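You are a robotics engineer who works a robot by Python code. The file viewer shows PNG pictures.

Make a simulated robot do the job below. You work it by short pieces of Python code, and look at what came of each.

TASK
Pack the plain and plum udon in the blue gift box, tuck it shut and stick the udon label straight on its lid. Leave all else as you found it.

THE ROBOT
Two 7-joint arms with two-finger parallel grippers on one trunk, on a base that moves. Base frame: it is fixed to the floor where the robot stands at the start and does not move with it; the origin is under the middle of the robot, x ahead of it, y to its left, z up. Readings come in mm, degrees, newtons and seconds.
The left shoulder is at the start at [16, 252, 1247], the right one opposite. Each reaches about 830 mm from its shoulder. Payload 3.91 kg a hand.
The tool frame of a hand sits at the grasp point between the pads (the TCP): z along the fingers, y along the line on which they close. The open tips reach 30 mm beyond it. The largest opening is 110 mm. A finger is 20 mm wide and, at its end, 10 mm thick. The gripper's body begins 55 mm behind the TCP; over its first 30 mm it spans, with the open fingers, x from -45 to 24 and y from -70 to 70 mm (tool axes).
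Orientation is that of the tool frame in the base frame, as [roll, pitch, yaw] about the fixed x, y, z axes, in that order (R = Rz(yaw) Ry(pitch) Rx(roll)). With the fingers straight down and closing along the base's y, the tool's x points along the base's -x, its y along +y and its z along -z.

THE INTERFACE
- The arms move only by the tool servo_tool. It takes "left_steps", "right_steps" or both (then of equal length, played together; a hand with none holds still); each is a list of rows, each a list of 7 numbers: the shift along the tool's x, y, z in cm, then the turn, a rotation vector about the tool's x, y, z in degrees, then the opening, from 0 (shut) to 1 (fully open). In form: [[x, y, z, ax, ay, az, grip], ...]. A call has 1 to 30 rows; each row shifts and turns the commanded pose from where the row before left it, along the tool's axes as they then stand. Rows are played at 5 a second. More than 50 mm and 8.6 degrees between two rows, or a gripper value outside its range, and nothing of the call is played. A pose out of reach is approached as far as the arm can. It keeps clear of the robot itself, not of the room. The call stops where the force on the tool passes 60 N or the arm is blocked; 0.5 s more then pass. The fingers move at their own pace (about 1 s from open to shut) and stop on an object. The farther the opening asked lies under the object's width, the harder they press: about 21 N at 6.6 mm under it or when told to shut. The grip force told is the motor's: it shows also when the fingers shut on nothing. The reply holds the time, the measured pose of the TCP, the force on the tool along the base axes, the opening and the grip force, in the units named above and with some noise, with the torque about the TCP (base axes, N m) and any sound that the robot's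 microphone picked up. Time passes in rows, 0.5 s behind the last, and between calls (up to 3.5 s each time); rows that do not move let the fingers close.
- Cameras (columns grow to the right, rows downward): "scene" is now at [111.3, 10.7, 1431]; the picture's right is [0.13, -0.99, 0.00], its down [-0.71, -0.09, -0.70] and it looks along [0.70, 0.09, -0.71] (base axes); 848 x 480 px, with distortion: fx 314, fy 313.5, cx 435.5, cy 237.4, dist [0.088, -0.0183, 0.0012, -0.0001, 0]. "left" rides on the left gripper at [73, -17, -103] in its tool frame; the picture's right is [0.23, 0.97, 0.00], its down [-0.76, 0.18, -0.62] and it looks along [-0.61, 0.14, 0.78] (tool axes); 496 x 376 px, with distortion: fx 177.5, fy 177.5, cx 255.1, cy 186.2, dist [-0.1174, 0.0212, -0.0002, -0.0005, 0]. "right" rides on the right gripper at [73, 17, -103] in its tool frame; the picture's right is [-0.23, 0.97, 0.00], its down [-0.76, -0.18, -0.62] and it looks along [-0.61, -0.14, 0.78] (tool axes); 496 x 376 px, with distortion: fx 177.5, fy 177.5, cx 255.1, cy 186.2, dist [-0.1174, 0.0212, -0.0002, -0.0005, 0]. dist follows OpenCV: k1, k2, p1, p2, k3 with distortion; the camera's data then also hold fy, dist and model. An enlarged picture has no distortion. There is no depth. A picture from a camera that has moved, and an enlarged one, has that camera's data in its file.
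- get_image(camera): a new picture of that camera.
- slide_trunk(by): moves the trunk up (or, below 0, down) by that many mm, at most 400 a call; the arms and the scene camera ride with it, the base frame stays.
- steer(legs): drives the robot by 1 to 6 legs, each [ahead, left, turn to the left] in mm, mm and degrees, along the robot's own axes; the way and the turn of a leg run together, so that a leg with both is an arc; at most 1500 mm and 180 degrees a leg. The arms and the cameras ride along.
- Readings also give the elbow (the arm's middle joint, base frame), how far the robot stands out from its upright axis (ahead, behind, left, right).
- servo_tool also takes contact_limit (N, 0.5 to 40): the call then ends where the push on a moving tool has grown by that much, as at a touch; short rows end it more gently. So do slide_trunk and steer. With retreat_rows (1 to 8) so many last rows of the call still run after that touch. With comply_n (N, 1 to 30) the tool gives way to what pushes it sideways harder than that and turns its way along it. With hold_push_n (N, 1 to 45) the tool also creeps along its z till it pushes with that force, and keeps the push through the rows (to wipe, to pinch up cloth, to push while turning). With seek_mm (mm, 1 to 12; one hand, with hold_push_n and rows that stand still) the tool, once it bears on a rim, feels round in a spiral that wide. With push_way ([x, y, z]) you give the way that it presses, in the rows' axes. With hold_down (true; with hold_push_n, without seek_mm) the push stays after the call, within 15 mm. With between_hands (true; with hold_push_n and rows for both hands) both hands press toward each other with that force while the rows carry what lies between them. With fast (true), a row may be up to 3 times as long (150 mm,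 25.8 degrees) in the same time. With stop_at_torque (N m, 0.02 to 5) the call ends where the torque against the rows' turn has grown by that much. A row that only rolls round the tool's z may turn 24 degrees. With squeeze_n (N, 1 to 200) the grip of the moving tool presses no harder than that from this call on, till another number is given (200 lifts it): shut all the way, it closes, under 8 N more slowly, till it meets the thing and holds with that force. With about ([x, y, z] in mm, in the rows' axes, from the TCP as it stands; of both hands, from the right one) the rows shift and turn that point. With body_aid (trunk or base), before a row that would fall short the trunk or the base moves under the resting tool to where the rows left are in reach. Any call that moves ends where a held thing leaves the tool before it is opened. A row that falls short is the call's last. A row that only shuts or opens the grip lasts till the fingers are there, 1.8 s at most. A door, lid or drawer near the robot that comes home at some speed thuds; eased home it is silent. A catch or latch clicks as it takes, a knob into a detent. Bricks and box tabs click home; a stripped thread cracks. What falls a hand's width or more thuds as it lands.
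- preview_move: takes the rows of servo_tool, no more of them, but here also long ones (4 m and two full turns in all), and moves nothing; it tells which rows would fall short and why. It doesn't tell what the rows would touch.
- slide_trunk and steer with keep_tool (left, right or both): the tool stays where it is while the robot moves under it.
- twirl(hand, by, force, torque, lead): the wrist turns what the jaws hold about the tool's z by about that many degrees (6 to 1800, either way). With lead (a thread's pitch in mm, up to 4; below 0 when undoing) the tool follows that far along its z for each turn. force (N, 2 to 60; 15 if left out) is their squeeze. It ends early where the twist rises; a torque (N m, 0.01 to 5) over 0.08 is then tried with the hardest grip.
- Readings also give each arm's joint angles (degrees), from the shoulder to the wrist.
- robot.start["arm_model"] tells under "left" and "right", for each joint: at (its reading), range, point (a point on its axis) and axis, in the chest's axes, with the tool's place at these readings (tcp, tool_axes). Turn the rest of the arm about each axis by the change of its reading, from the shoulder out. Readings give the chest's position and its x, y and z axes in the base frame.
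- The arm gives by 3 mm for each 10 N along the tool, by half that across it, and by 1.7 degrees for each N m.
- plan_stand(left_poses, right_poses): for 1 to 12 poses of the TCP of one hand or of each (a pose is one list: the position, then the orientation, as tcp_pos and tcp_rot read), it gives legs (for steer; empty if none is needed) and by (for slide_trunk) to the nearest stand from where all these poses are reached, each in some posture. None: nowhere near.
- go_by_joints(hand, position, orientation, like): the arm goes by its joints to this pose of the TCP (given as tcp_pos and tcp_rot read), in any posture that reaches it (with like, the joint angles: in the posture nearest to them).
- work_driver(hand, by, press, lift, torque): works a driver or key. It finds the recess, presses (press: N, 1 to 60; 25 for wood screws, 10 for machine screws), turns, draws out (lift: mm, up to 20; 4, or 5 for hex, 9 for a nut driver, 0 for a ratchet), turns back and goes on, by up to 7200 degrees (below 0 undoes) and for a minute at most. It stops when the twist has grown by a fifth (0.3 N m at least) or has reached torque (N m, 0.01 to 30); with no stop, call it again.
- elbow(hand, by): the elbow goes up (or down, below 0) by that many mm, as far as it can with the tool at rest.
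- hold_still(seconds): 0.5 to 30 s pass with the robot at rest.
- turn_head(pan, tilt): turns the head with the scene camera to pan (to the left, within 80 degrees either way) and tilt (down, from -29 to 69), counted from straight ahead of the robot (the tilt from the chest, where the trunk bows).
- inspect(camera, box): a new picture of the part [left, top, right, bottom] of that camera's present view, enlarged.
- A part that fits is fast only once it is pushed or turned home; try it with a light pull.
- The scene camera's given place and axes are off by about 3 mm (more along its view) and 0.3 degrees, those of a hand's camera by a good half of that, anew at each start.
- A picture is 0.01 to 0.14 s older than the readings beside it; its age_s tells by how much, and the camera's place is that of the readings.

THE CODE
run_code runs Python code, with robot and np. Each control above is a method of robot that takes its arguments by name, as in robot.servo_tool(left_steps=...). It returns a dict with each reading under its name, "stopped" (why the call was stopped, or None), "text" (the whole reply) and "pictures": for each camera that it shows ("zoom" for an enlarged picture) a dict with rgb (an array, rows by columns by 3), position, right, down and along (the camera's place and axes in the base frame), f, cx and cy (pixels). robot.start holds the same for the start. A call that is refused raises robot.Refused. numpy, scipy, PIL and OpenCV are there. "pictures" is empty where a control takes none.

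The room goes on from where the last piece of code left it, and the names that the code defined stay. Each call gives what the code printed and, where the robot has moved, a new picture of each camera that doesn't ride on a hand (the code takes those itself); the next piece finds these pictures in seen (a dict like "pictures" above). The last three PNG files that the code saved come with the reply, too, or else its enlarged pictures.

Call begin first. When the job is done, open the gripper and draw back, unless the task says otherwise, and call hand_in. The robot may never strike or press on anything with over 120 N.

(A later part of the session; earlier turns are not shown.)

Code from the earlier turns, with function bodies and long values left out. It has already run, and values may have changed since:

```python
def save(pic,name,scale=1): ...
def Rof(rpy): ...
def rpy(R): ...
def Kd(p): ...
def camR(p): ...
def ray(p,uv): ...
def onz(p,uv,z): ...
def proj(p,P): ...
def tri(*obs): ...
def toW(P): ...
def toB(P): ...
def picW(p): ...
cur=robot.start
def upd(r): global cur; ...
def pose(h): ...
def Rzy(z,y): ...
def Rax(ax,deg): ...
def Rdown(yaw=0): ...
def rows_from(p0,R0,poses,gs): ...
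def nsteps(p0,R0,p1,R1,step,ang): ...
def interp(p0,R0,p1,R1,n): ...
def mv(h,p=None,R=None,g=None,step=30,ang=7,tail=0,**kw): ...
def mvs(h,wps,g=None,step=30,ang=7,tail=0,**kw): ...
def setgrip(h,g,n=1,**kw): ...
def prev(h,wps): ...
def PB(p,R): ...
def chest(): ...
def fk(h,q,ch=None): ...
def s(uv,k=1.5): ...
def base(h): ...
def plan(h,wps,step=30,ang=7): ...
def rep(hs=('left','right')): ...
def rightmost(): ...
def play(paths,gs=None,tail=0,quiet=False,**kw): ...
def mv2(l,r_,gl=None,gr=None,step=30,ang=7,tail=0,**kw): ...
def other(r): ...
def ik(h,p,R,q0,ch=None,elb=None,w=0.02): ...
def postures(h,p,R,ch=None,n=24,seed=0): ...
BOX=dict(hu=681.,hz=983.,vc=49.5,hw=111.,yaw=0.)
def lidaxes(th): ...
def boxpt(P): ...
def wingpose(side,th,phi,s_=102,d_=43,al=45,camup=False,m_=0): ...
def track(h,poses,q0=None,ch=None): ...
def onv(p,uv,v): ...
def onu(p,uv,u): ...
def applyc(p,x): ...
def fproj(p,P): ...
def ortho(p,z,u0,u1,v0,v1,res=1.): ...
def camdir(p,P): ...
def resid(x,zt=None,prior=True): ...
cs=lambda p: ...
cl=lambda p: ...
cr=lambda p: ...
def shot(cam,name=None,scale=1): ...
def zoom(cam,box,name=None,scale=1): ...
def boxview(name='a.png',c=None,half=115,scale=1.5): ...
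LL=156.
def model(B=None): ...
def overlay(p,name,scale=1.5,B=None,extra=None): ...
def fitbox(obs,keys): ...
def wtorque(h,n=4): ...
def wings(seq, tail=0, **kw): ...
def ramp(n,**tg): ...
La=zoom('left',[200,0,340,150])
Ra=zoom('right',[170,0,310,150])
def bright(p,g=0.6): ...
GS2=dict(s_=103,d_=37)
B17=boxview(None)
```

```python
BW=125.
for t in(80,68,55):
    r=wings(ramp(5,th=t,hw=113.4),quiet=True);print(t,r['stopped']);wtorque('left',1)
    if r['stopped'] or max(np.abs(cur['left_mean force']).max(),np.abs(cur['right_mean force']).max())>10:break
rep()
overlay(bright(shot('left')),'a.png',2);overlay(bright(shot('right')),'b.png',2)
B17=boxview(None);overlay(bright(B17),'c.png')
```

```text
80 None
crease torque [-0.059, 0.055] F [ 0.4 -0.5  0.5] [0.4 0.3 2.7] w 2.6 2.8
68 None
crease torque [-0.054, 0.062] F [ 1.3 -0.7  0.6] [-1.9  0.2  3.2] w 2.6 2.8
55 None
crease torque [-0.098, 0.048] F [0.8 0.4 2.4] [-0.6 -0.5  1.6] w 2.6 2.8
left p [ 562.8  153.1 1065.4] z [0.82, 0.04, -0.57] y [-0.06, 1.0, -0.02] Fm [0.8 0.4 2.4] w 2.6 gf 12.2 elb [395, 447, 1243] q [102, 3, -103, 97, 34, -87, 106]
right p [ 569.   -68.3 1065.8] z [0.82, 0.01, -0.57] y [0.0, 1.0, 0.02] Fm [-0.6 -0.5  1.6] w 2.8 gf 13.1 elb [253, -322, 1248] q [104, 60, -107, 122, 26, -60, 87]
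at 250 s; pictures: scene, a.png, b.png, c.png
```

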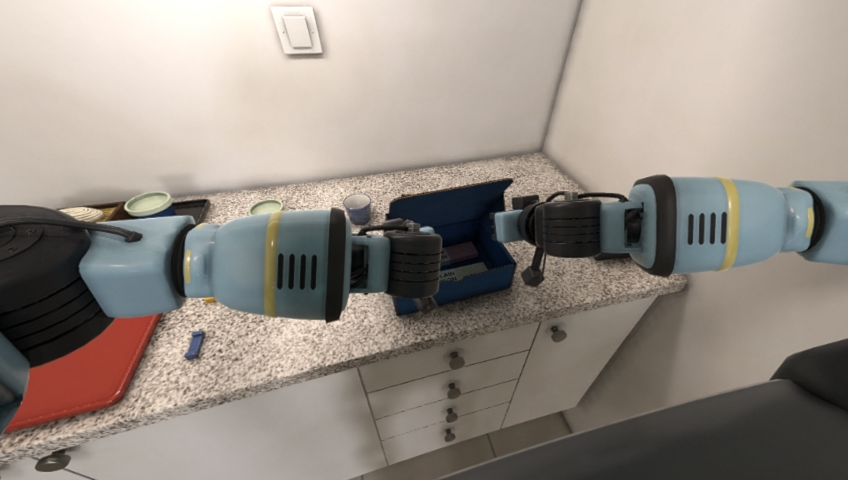

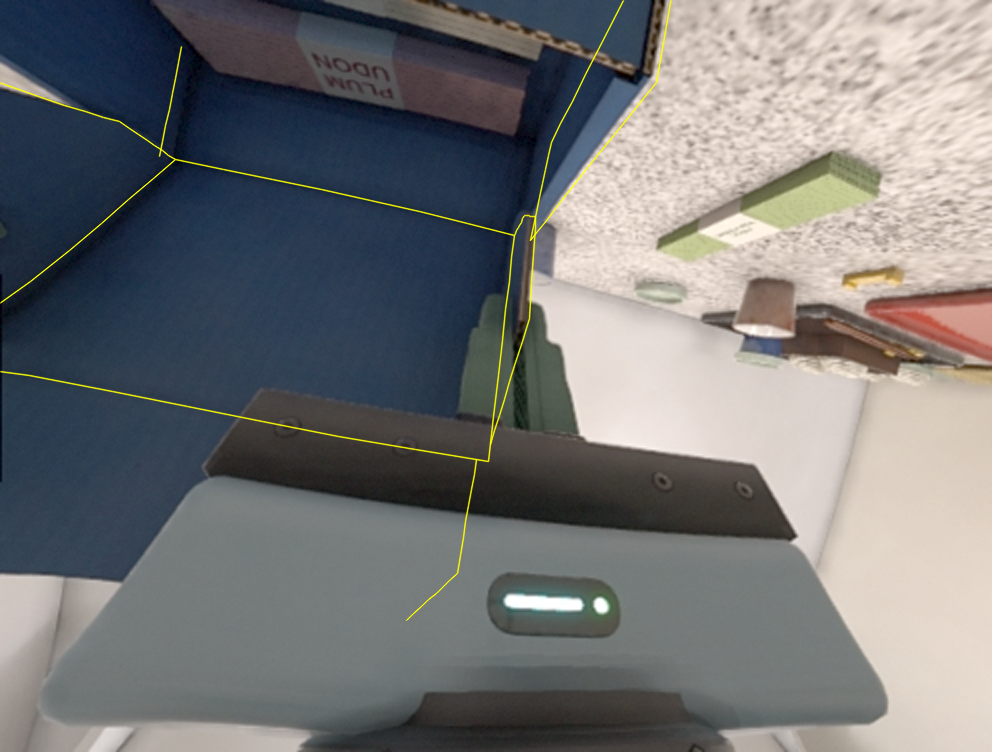

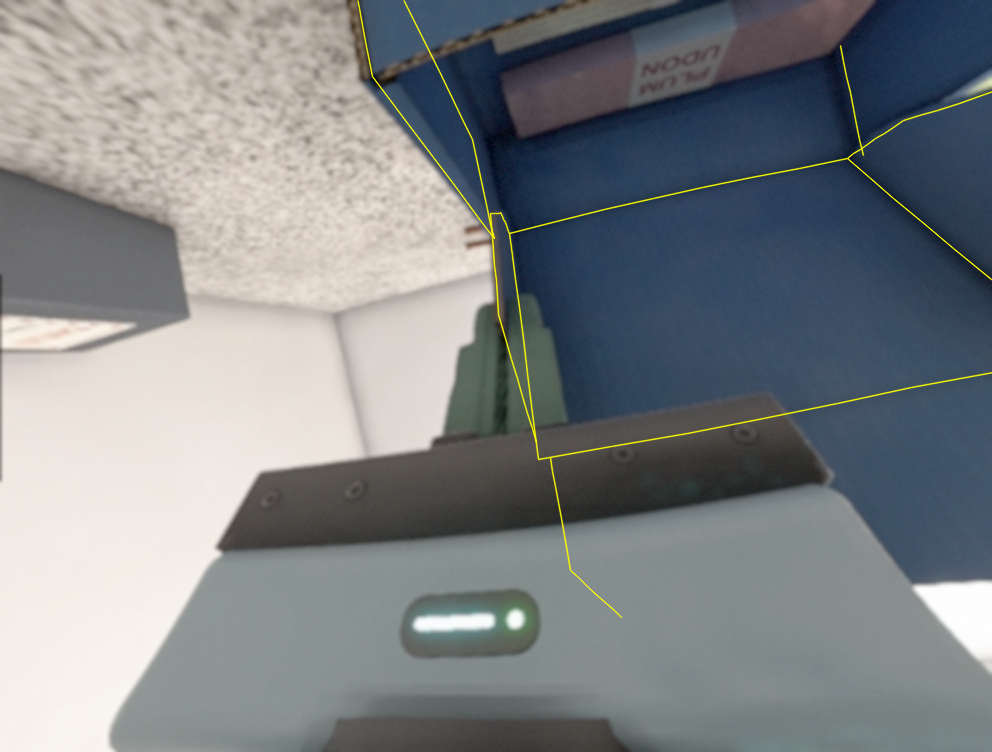

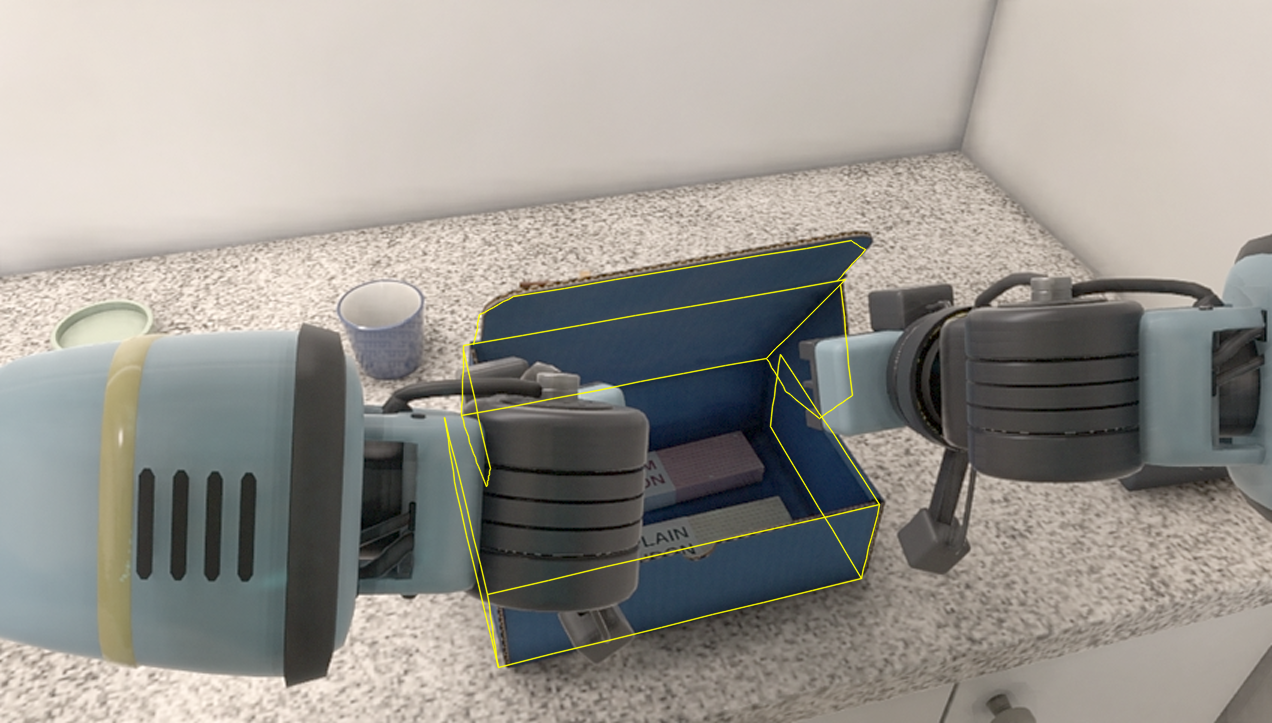

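```python
for t in(46,38,31):
    r=wings(ramp(4,th=t,vc=BOX['vc']-0.5),quiet=True);print(t,r['stopped']);wtorque('left',1)
    if r['stopped'] or max(np.abs(cur['left_mean force']).max(),np.abs(cur['right_mean force']).max())>10:break
rep()
overlay(bright(shot('left')),'a.png',2);overlay(bright(shot('right')),'b.png',2)
B17=boxview(None);save(bright(B17),'c.png',1.5)
```

```text
46 None
crease torque [-0.042, 0.055] F [ 0.  -0.3  4.1] [ 0.3  2.1 -0.3] w 2.6 2.8
38 None
crease torque [-0.037, 0.032] F [ 1.4 -0.9  3.5] [-1.3  2.2  1. ] w 2.6 2.8
31 None
crease torque [-0.037, 0.024] F [-0.7 -0.2  5. ] [-0.1  0.3 -0.2] w 2.6 2.8
left p [ 541.2  150.2 1012. ] z [0.98, 0.05, -0.18] y [-0.05, 1.0, -0.03] Fm [-0.7 -0.2  5. ] w 2.6 gf 13.2 elb [388, 412, 1194] q [95, -3, -119, 96, 7, -99, 122]
right p [ 546.3  -70.2 1011. ] z [0.98, 0.02, -0.19] y [-0.01, 1.0, 0.03] Fm [-0.1  0.3 -0.2] w 2.8 gf 13.0 elb [237, -323, 1182] q [84, 61, -110, 123, -26, -66, 112]
at 256 s; pictures: scene, a.png, b.png, c.png
```

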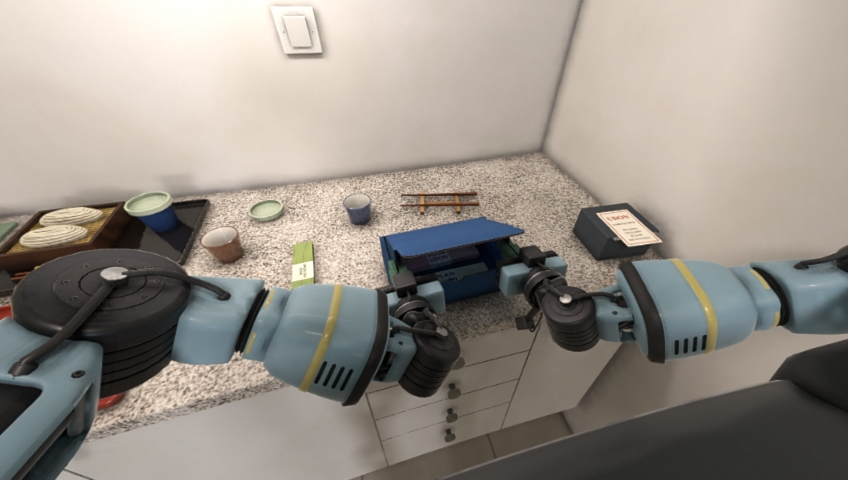

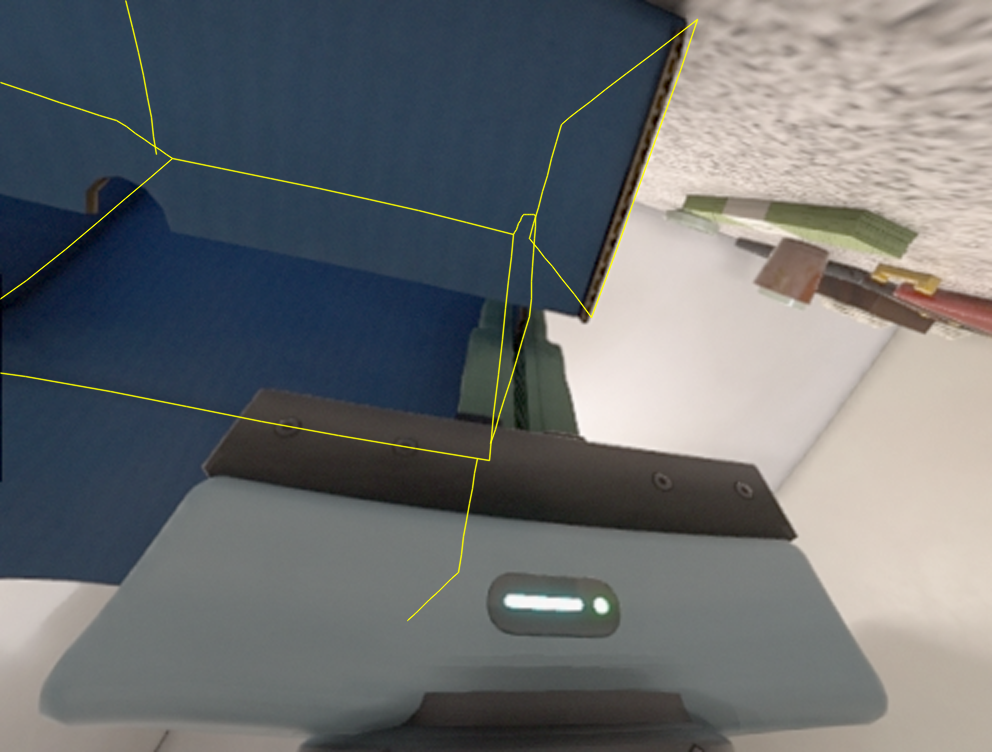

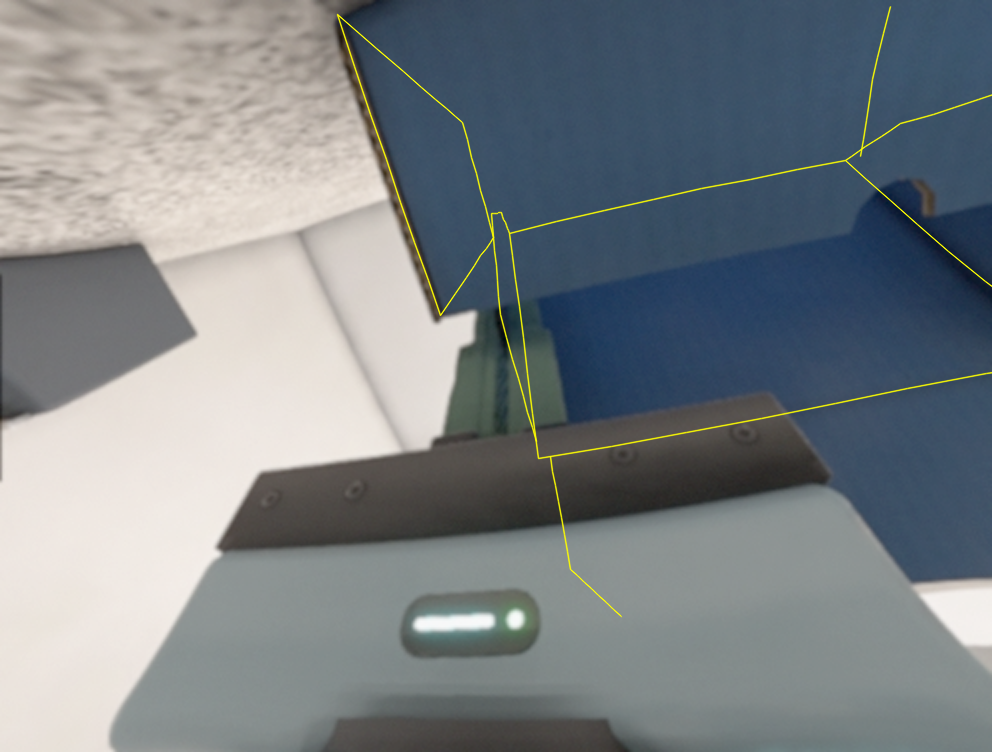

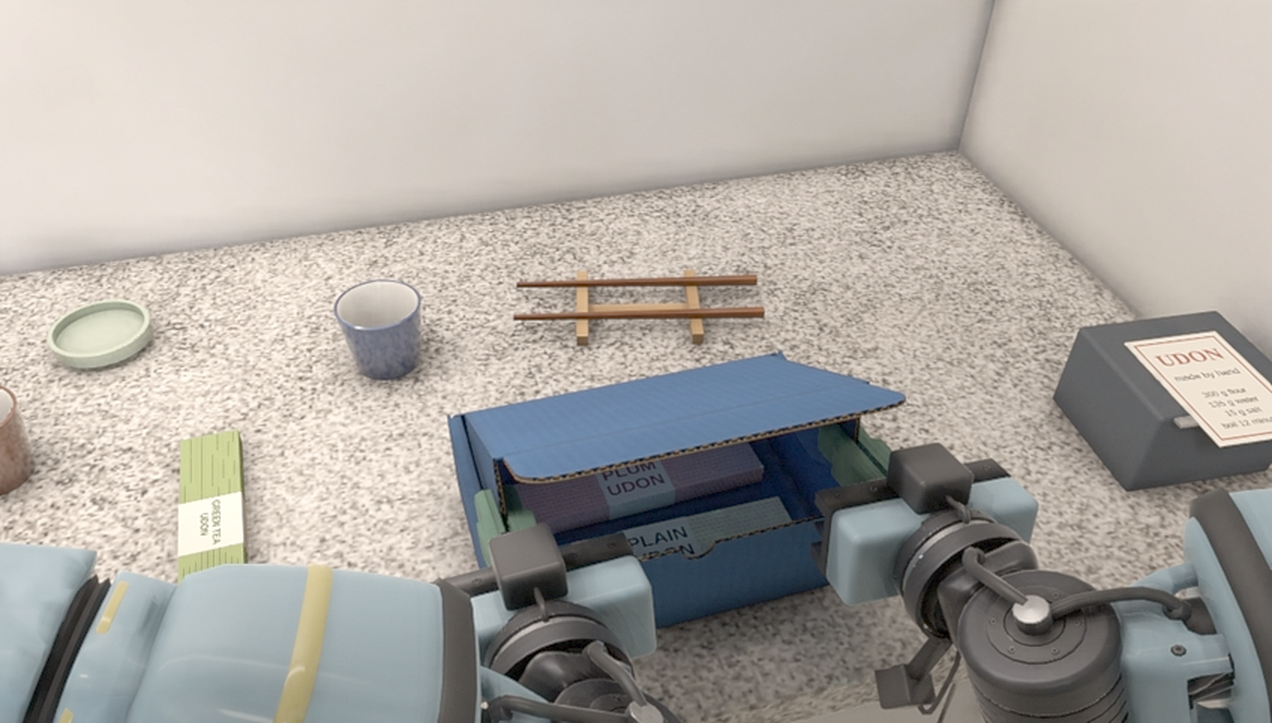

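```python
setgrip('right',0.12,n=2)
p,R=base('right')
mv('right',p-R[:,2]*55,R,step=12);print(rightmost())
p,R=base('right')
wp=[(p+[0,-45,3],R),(p+[5,-80,10],R),([510,-160,1080],Rax([0,1,0],25)@R),([540,-150,1150],Rax([0,1,0],55)@R),([565,-70,1160],Rdown(1.7)),([575,15,1130],Rdown(1.7))]
for q,Q in wp:
    r=mv('right',q,Q,step=20,ang=6,contact_limit=6);print(rightmost())
    if r['stopped'] or rightmost()<-432:break
B17=boxview(None);save(bright(B17),'c.png',1.5)
```

```text
right p [ 545.2  -70.6 1010.6] z [0.98, 0.02, -0.19] y [-0.01, 1.0, 0.03] Fm [-0.1  0.  -0.7] w 13.6 gf 0.1 elb [242, -325, 1181] q [84, 61, -109, 123, -25, -66, 112]
right p [ 493.6  -72.  1024.1] z [0.98, 0.02, -0.2] y [-0.01, 1.0, 0.03] F [ 0.1 -0.9  0.1] w 13.6 gf 0.1 elb [214, -339, 1186] q [83, 66, -112, 133, -28, -72, 110]
-406.40754772484684
right p [ 494.4 -117.  1026.4] z [0.98, 0.02, -0.2] y [-0.01, 1.0, 0.03] F [ 0.2 -0.4 -0.2] w 13.6 gf 0.0 elb [171, -360, 1203] q [83, 74, -111, 132, -30, -62, 113]
!! rightmost -427.40754772484684
-427.40754772484684
right p [ 497.2 -151.7 1033.6] z [0.98, 0.02, -0.19] y [-0.02, 1.0, 0.03] F [-0.4  0.4 -0.2] w 13.6 gf 0.1 elb [143, -371, 1212] q [84, 80, -110, 130, -31, -55, 114]
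!! rightmost -437.40754772484684
-437.40754772484684
at 262 s; pictures: scene, c.png
```

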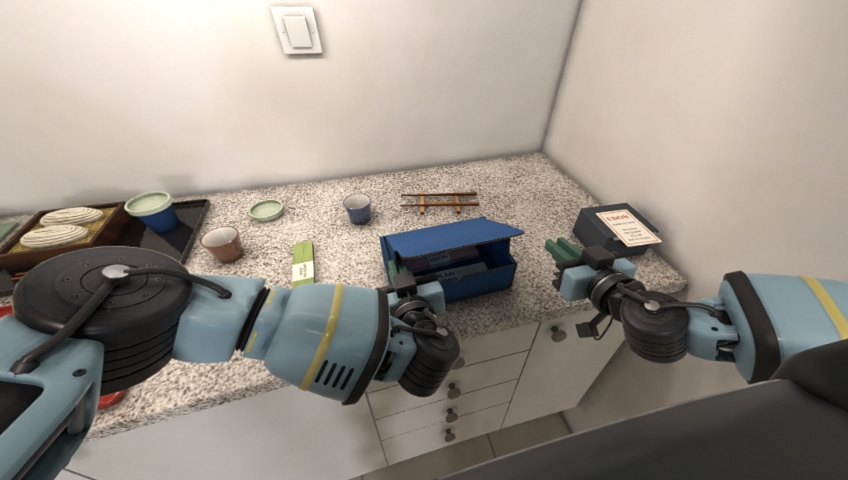

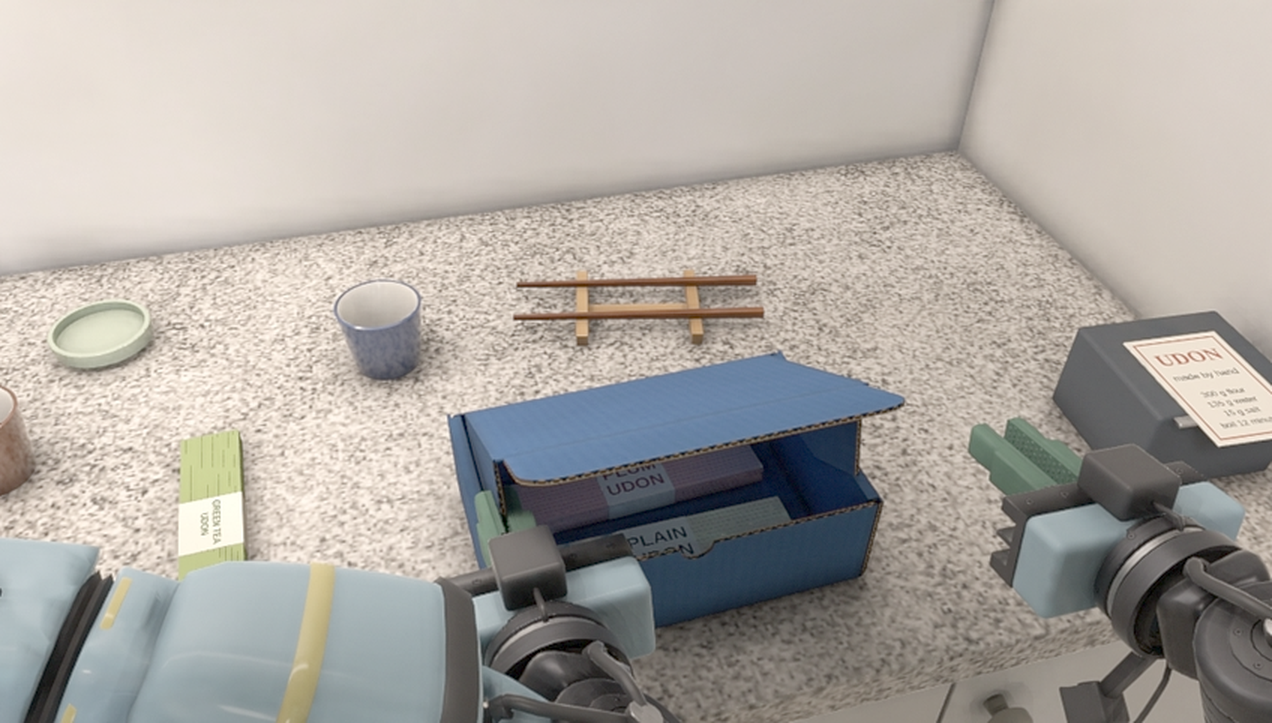

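```python
r=other(robot.steer(legs=[[0,25,0]],keep_tool='both'));rep();print(rightmost())
for q,Q in wp[2:]:
    r=mv('right',q,Q,step=20,ang=6,contact_limit=6);print(rightmost())
    if r['stopped'] or rightmost()<-432:break
overlay(bright(shot('right')),'b.png',2)
B17=boxview(None);overlay(bright(B17),'c.png',1.5)
```

```text
left p [ 542.2  150.1 1010.4] z [0.98, 0.04, -0.19] y [-0.05, 1.0, -0.03] F [-0.2  0.1  1.6] w 2.6 gf 13.0 elb [383, 414, 1192] q [93, -7, -118, 91, 8, -98, 121]
right p [ 498.1 -152.8 1034.3] z [0.98, 0.02, -0.19] y [-0.02, 1.0, 0.03] F [-0.3  0.6  0.2] w 13.6 gf 0.1 elb [124, -351, 1215] q [84, 83, -109, 128, -33, -50, 116]
-419.56983962300444
right p [ 509.9 -160.2 1079.2] z [0.81, 0.02, -0.59] y [0.01, 1.0, 0.03] F [ 0.6 -1.   0. ] w 13.6 gf 0.0 elb [117, -354, 1239] q [99, 85, -99, 129, 35, -48, 68]
!! rightmost -420.38056608904014
-420.38056608904014
right p [ 539.9 -148.8 1149.4] z [0.41, 0.01, -0.91] y [0.02, 1.0, 0.03] F [-0.2 -0.5 -0.3] w 13.6 gf 0.1 elb [210, -321, 1279] q [113, 68, -92, 107, 82, -78, 42]
-387.4752028560223
right p [ 564.5  -69.3 1158.6] z [0.0, -0.0, -1.0] y [-0.02, 1.0, -0.0] F [ 0.5  0.7 -0.4] w 13.6 gf 0.2 elb [309, -238, 1306] q [115, 45, -94, 84, 99, -97, 38]
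-306.4752028560223
right p [ 576.8   14.4 1129.3] z [0.0, -0.0, -1.0] y [-0.02, 1.0, -0.0] F [-0.4 -0.4  0. ] w 13.6 gf 0.0 elb [345, -191, 1296] q [112, 35, -94, 82, 98, -93, 46]
-259.4752028560223
at 277 s; pictures: scene, b.png, c.png
```

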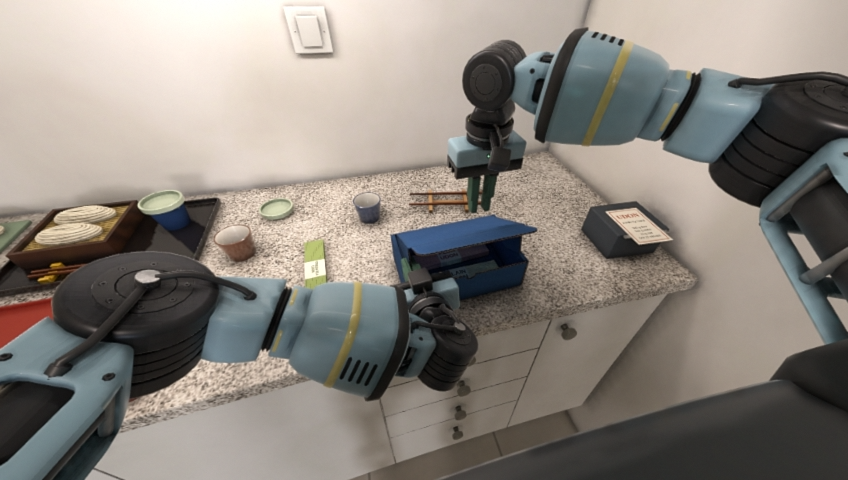

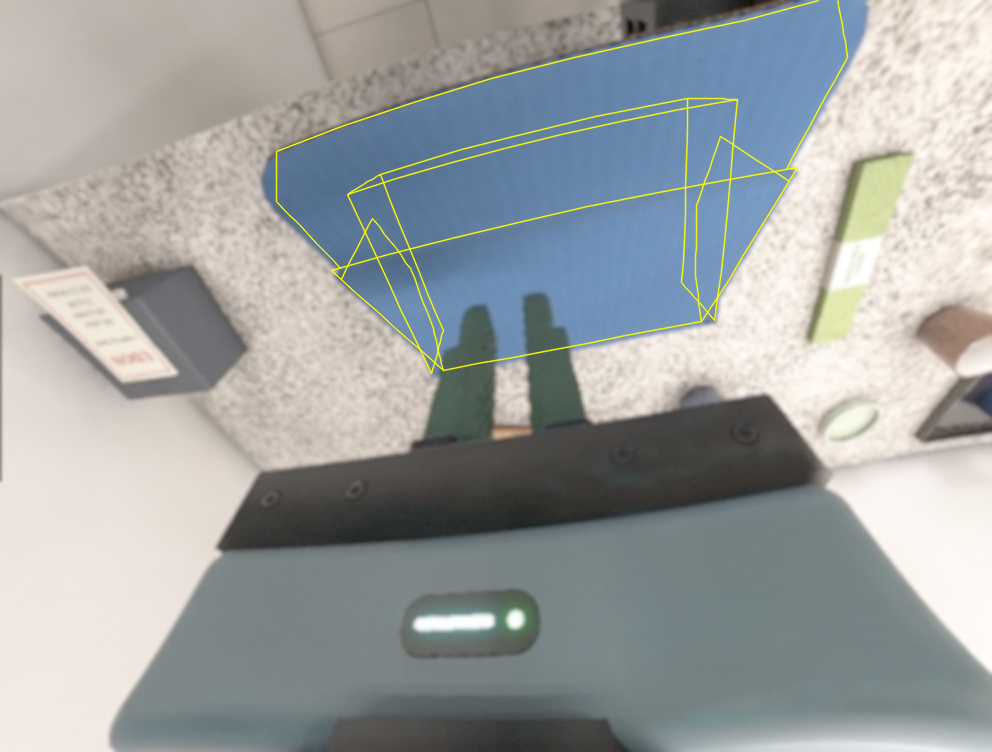

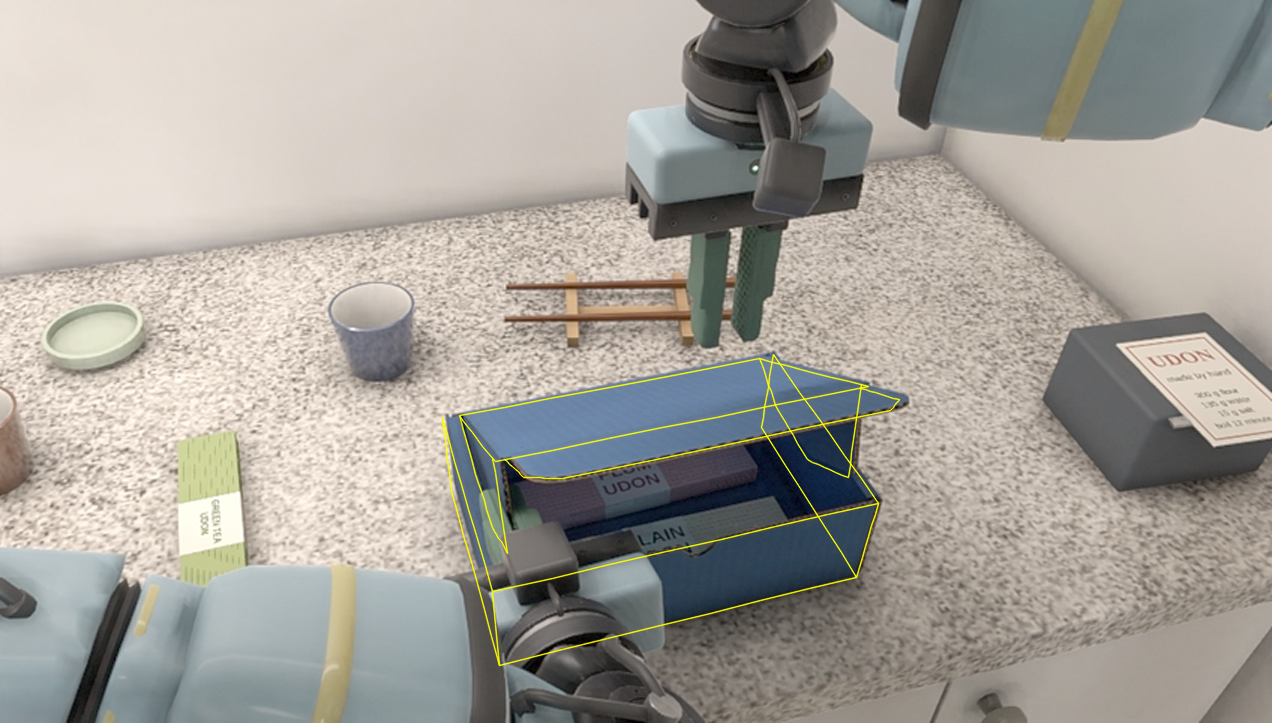

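```python
mv('right',[577,30,1090],Rdown(1.7),step=8,g=0.3,contact_limit=3,tail=1)
setgrip('left',0.12,n=3);rep('right')
p,R=base('left')
mv('left',p-R[:,2]*58,R,step=12)
p,R=base('left')
mv('left',p+[0,95,10],R,step=20,tail=2);rep('right')
B17=boxview(None);overlay(bright(B17),'c.png',1.5)
overlay(bright(shot('left')),'b.png',2)
```

```text
right p [ 576.5   29.4 1088.8] z [-0.0, 0.0, -1.0] y [-0.03, 1.0, 0.0] F [-0.8 -1.  -0.3] w 32.7 gf 0.1 elb [355, -183, 1282] q [109, 33, -97, 83, 97, -89, 48]
left p [ 542.1  150.3 1010.4] z [0.98, 0.05, -0.19] y [-0.05, 1.0, -0.03] Fm [ 0.  -0.1 -0.1] w 13.7 gf 0.0 elb [384, 417, 1190] q [94, -7, -118, 91, 8, -98, 121]
right p [ 576.6   29.3 1089.1] z [-0.0, -0.0, -1.0] y [-0.02, 1.0, -0.0] Fm [ 0.  -0.1  0.2] w 32.6 gf 0.1 elb [355, -183, 1282] q [109, 33, -97, 83, 97, -89, 48]
left p [ 484.2  146.9 1020.5] z [0.98, 0.05, -0.19] y [-0.05, 1.0, -0.03] F [-0.7  0.5  0.7] w 13.7 gf 0.1 elb [383, 405, 1186] q [93, -8, -117, 100, 8, -108, 122]
left p [ 485.6  243.1 1028.8] z [0.98, 0.04, -0.19] y [-0.05, 1.0, -0.03] Fm [-0.5 -0.   0. ] w 13.7 gf 0.2 elb [391, 487, 1211] q [98, 6, -122, 117, 5, -110, 125]
right p [ 577.3   31.  1089.6] z [-0.01, -0.0, -1.0] y [-0.03, 1.0, 0.0] Fm [ 0.8 -0.   1.2] w 32.6 gf 0.0 elb [352, -182, 1285] q [109, 33, -97, 83, 97, -89, 47]
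at 284 s; pictures: scene, c.png, b.png
```

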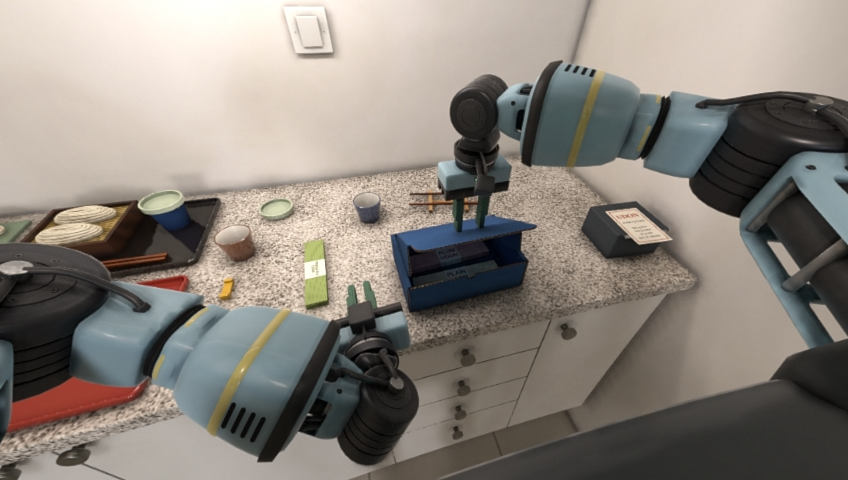

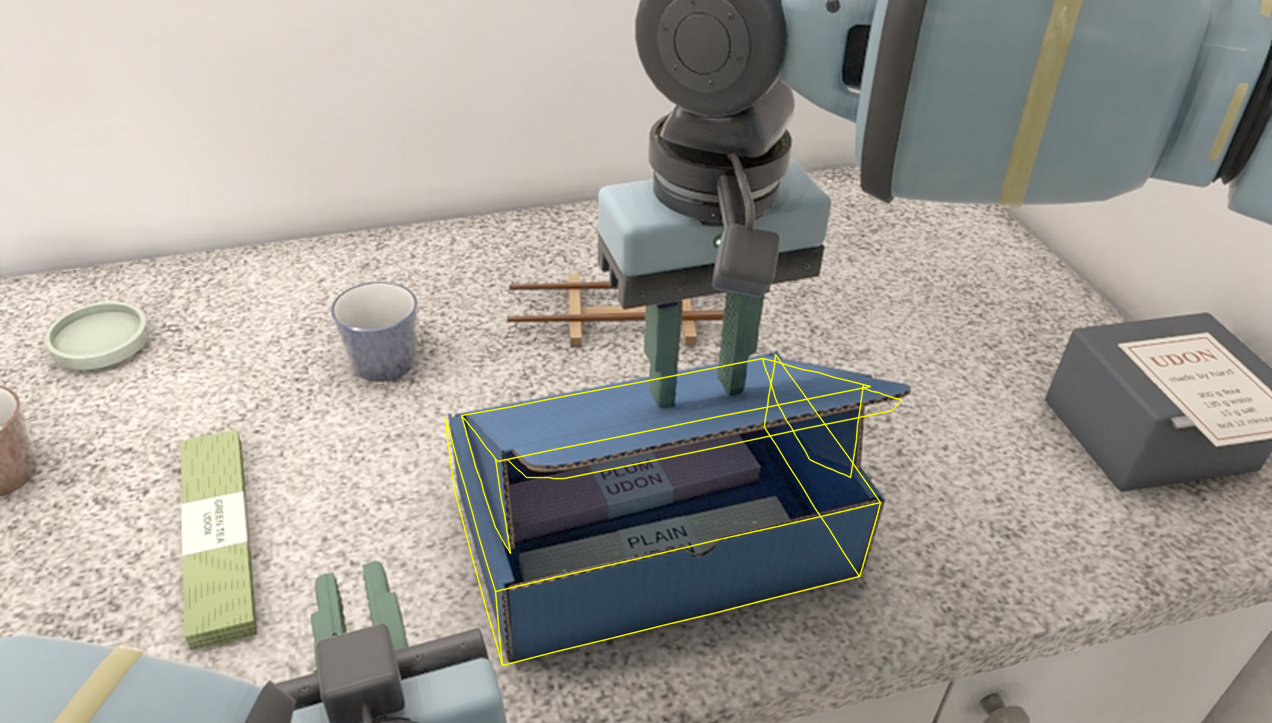

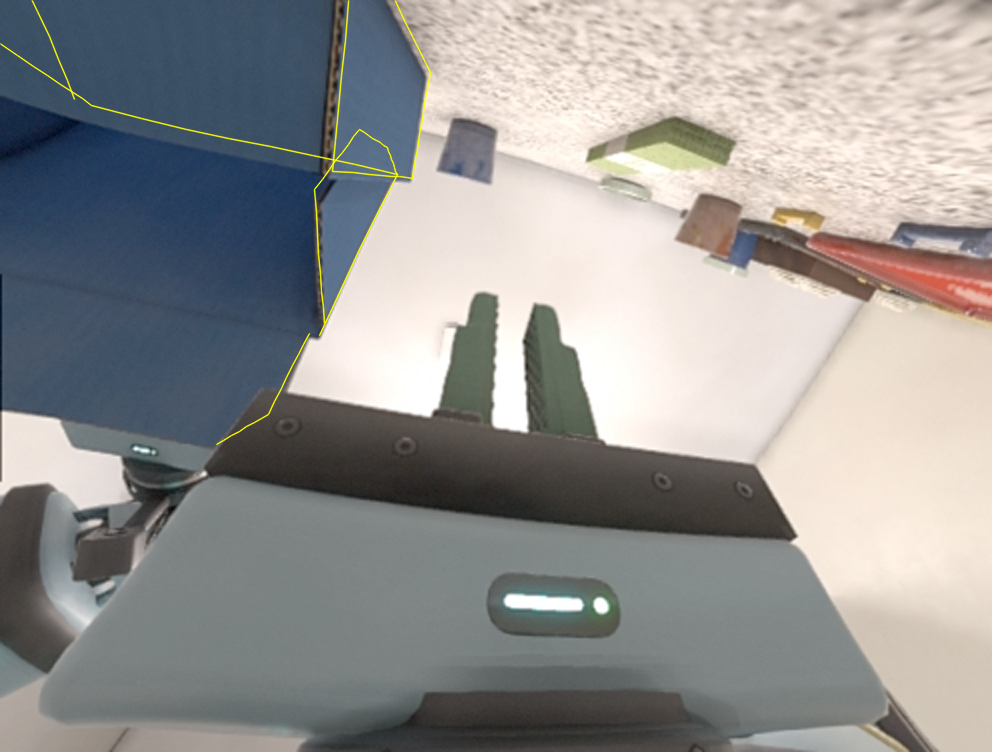

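```python
def lidtouch(th,s_=135,dv=-12,off=2.):
    sv,nv=lidaxes(th);c=sv*s_-nv*off+np.array([8,dv,30])
    return boxpt(c),Rdown(BOX['yaw'])
print(lidtouch(33)[0],pose('right')[0])
def fz(h,n=1):
    F=[]
    for i in range(n): upd(robot.hold_still(seconds=0.6));F.append(toW(cur[h+'_mean force']))
    return np.mean(F,0)
t0=33
for t in(25,15,8,4,2):
    r=mvs('right',[lidtouch(x) for x in np.linspace(t0,t,4)[1:]],quiet=True,contact_limit=8);t0=t
    print(t,r['stopped'],pose('right')[0],fz('right'))
    if r['stopped']:break
B17=boxview(None);overlay(bright(B17),'c.png',1.5,B=dict(BOX,th=t))
save(bright(shot('left')),'b.png',2)
```

```text
[ 577.3   29.6 1088.7] [ 577.3   31.  1089.6]
25 None [ 568.5   29.7 1072.6] [ 1.3 -0.5  0.9]
15 None [ 559.5   29.5 1050.4] [-0.  -0.1  0.6]
8 None [ 556.1   30.  1033.4] [ 0.2 -0.2  1.4]
4 None [ 556.6   28.9 1023.4] [-0.   0.1  1.4]
2 None [ 555.2   29.  1021. ] [ 0.1 -0.   1.3]
at 292 s; pictures: scene, c.png, b.png
```

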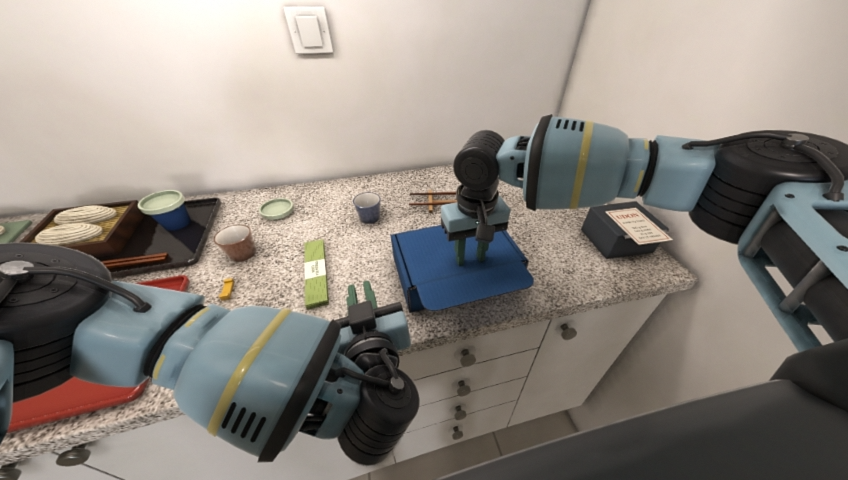

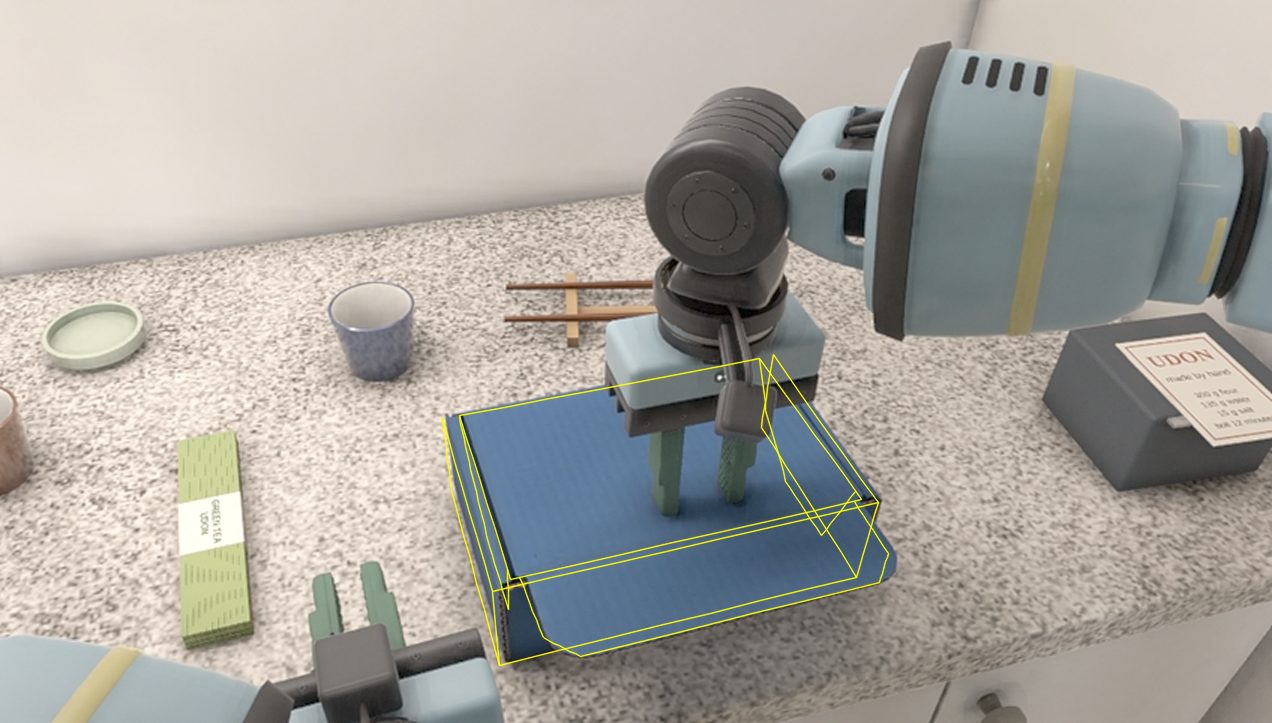

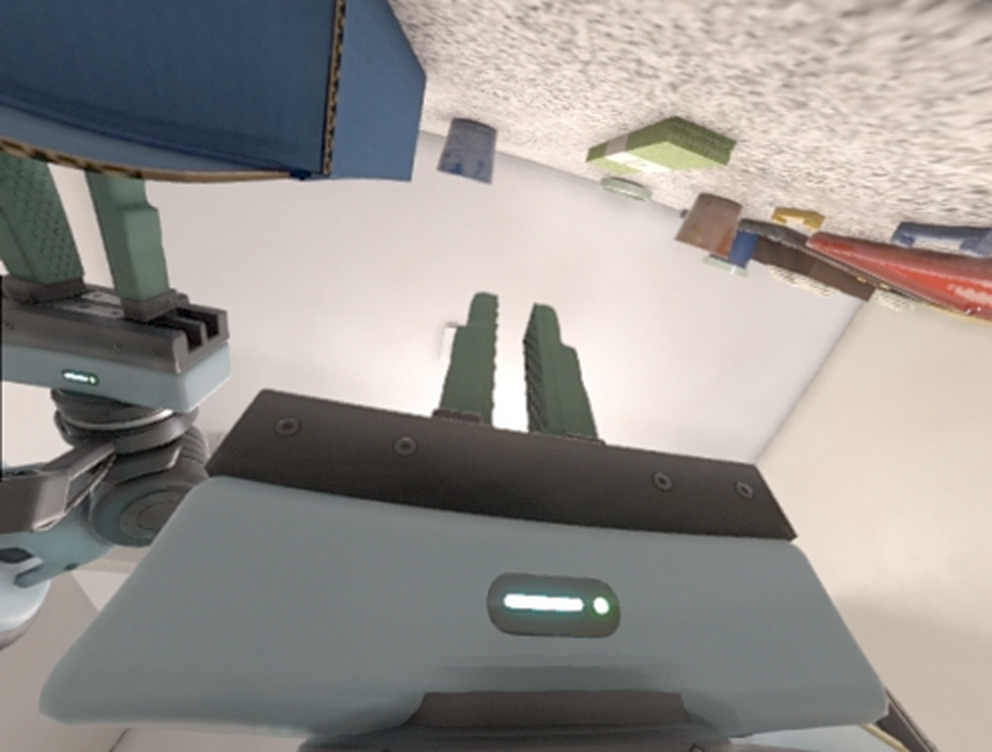

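```python
t0=2
for t in(10,18,26,34,40):
    r=mvs('right',[lidtouch(x) for x in np.linspace(t0,t,4)[1:]],quiet=True);t0=t
    print(t,r['stopped'],pose('right')[0],fz('right',2))
B17=boxview(None);overlay(bright(B17),'c.png',1.5,B=dict(BOX,th=30))
L20=shot('left');overlay(bright(L20),'b.png',2,B=dict(BOX,th=30))
```

```text
10 None [ 556.9   29.3 1036.6] [-0.1 -0.1  0.2]
18 None [ 561.5   29.5 1055.8] [-0.  0. -0.]
26 None [ 568.6   29.1 1072.3] [ 0.   0.1 -0.1]
34 None [ 578.9   28.2 1089.7] [-0.1  0.1  0.1]
40 None [ 587.9   29.  1100.1] [-0.2 -0.1 -0.1]
at 303 s; pictures: scene, c.png, b.png
```

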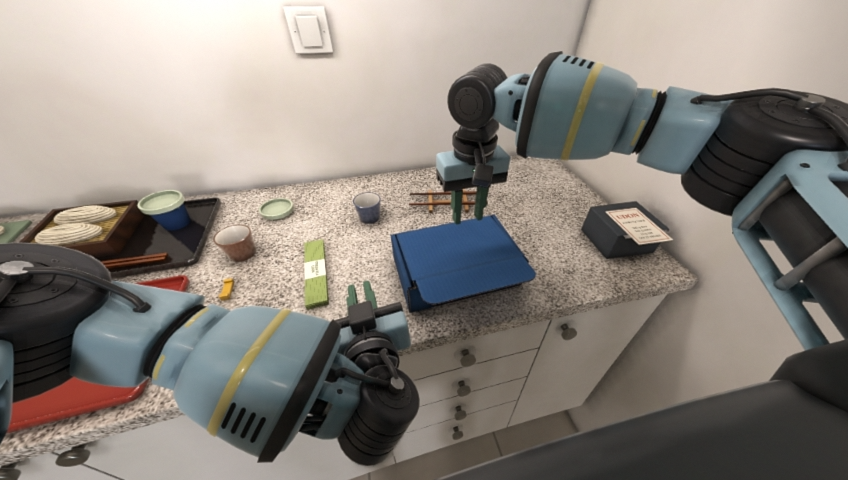

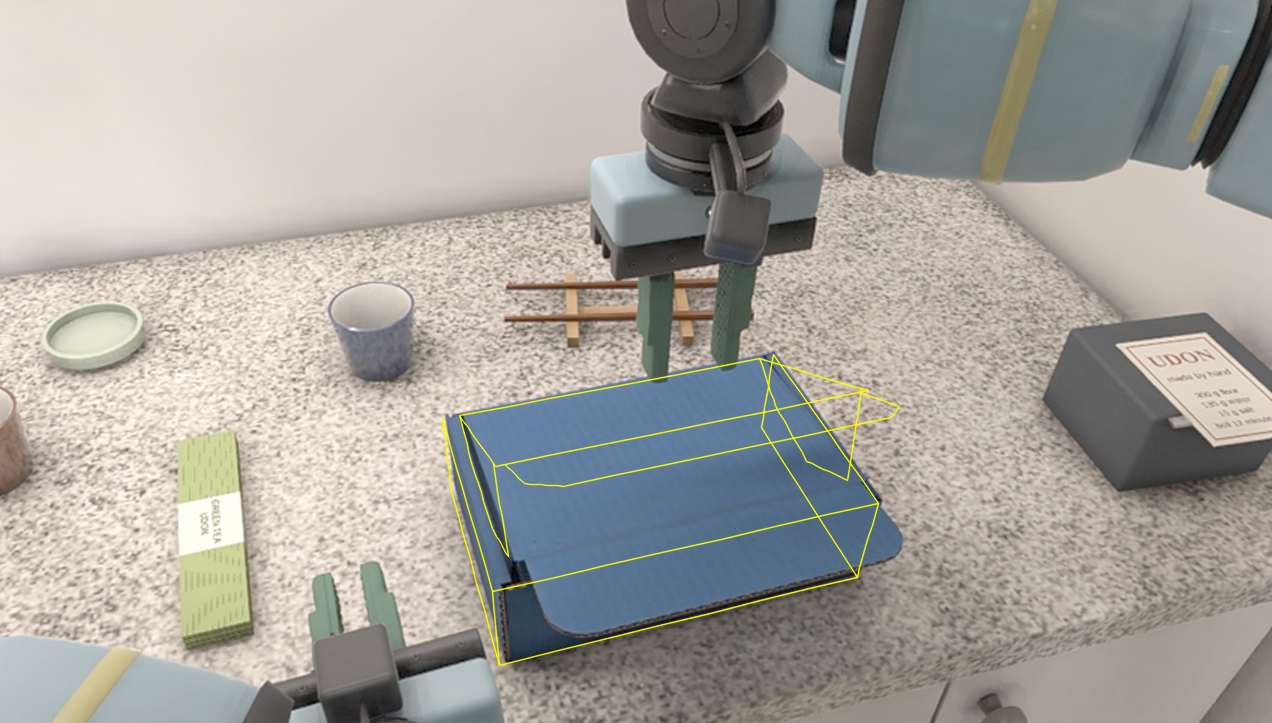

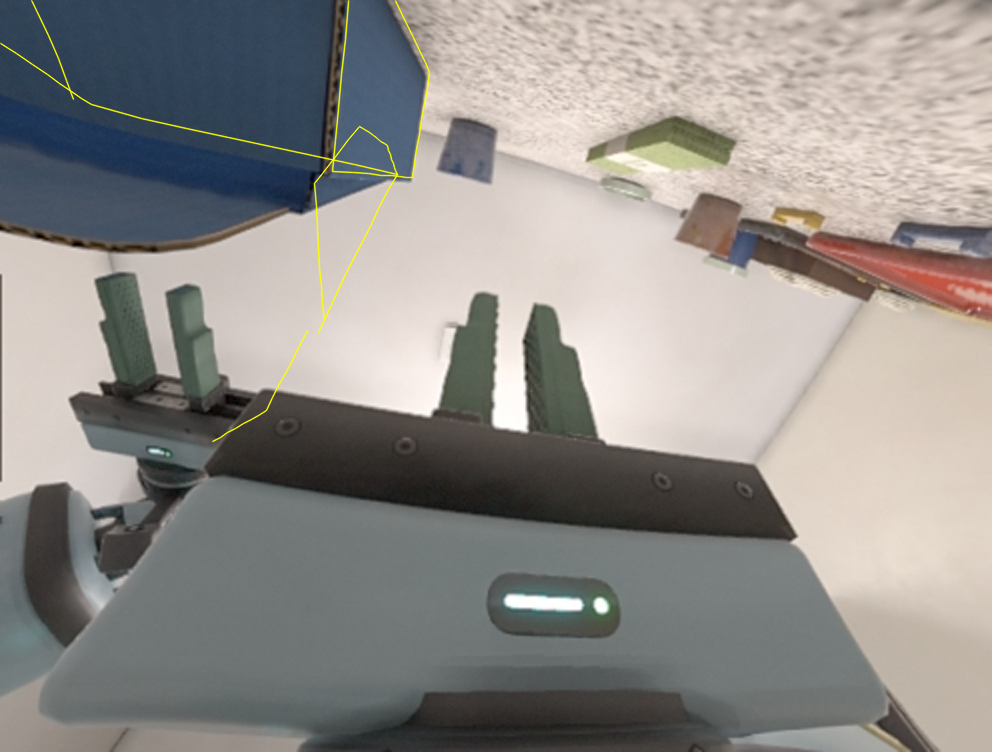

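```python
BOX.update(th=8.,ps=0.,fl=90.,fr=90.,hw=112.7)
BW=124.5
fitbox([(B17,1.5,dict(FTL=(501,585),BTL=(449,417),BTR=(778,354),FTR=(879,497),lidL=(512,561),FBL=(508,658))),(L20,2,dict(FTL=(328,180),BTL=(412,180),BBL=(425,75),lidL=(308,211)))],['hu','vc','yaw','th'])
def flapaxes(th,ps):
    sv,nv=lidaxes(th);a=np.radians(ps)
    return sv*np.cos(a)+nv*np.sin(a), -sv*np.sin(a)+nv*np.cos(a)   # along the flap, inner normal
def flappose(th,ps,f_=40,vin=86,camout=True,m_=0):
    sv,nv=lidaxes(th);fv,mv_=flapaxes(th,ps)
    z=np.array([0,-1.,0]);x=fv if camout else -fv
    R=np.stack([x,np.cross(z,x),z],1)
    tip=sv*LL+fv*f_+np.array([0,vin,0])+mv_*m_
    return boxpt(tip-30*z),Rax([0,0,1],BOX['yaw'])@R
for co in(True,False):
    print(co)
    track('left',[flappose(8,0,vin=140,camout=co),flappose(8,0,camout=co),flappose(33,0,camout=co),flappose(33,50,camout=co),flappose(33,95,camout=co)])
overlay(bright(B17),'c.png',1.5);overlay(bright(L20),'b.png',2)
```

```text
{'hu': 683.4, 'hz': 983.5, 'vc': 41.7, 'hw': 112.7, 'yaw': 1.5, 'th': 6.5, 'fl': 90.0, 'fr': 90.0, 'ps': 0.0, 'al': 70} res [3.  3.2 2.8 1.6 1.1 3.6 4.  4.4 2.5 4.3]
True
   [ 485.  206. 1011.] [80, 33, -102, 92, 20, 32, 143] 0.0 0.0 elb [ 334.  638. 1135.]
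   [ 486.  152. 1011.] [73, 26, -92, 89, 5, 26, 155] 0.0 0.0 elb [ 336.  600. 1099.]
   [ 516.  153. 1090.] [93, 26, -106, 90, 32, 29, 170] 0.0 0.0 elb [ 370.  597. 1195.]
   [ 511.  153. 1057.] [82, 26, -96, 88, 13, 27, 130] 0.0 0.0 elb [ 356.  599. 1141.]
   [ 531.  154. 1033.] [75, 23, -87, 80, -4, 32, 96] 0.0 0.0 elb [ 346.  584. 1106.]
False
   [ 485.  206. 1011.] [107, 17, -145, 92, -107, -56, 112] 0.0 0.0 elb [ 386.  560. 1255.]
   [ 486.  152. 1011.] [104, 12, -139, 89, -105, -50, 111] 0.0 0.0 elb [ 392.  530. 1239.]
   [ 516.  153. 1090.] [115, 12, -140, 90, -103, -51, 145] 0.0 0.0 elb [ 387.  530. 1303.]
   [ 511.  153. 1057.] [110, 11, -140, 88, -104, -51, 93] 0.0 0.0 elb [ 391.  526. 1277.]
   [ 531.  154. 1033.] [106, 10, -140, 80, -108, -53, 52] 0.0 0.0 elb [ 393.  517. 1251.]
at 303 s; pictures: c.png, b.png
```

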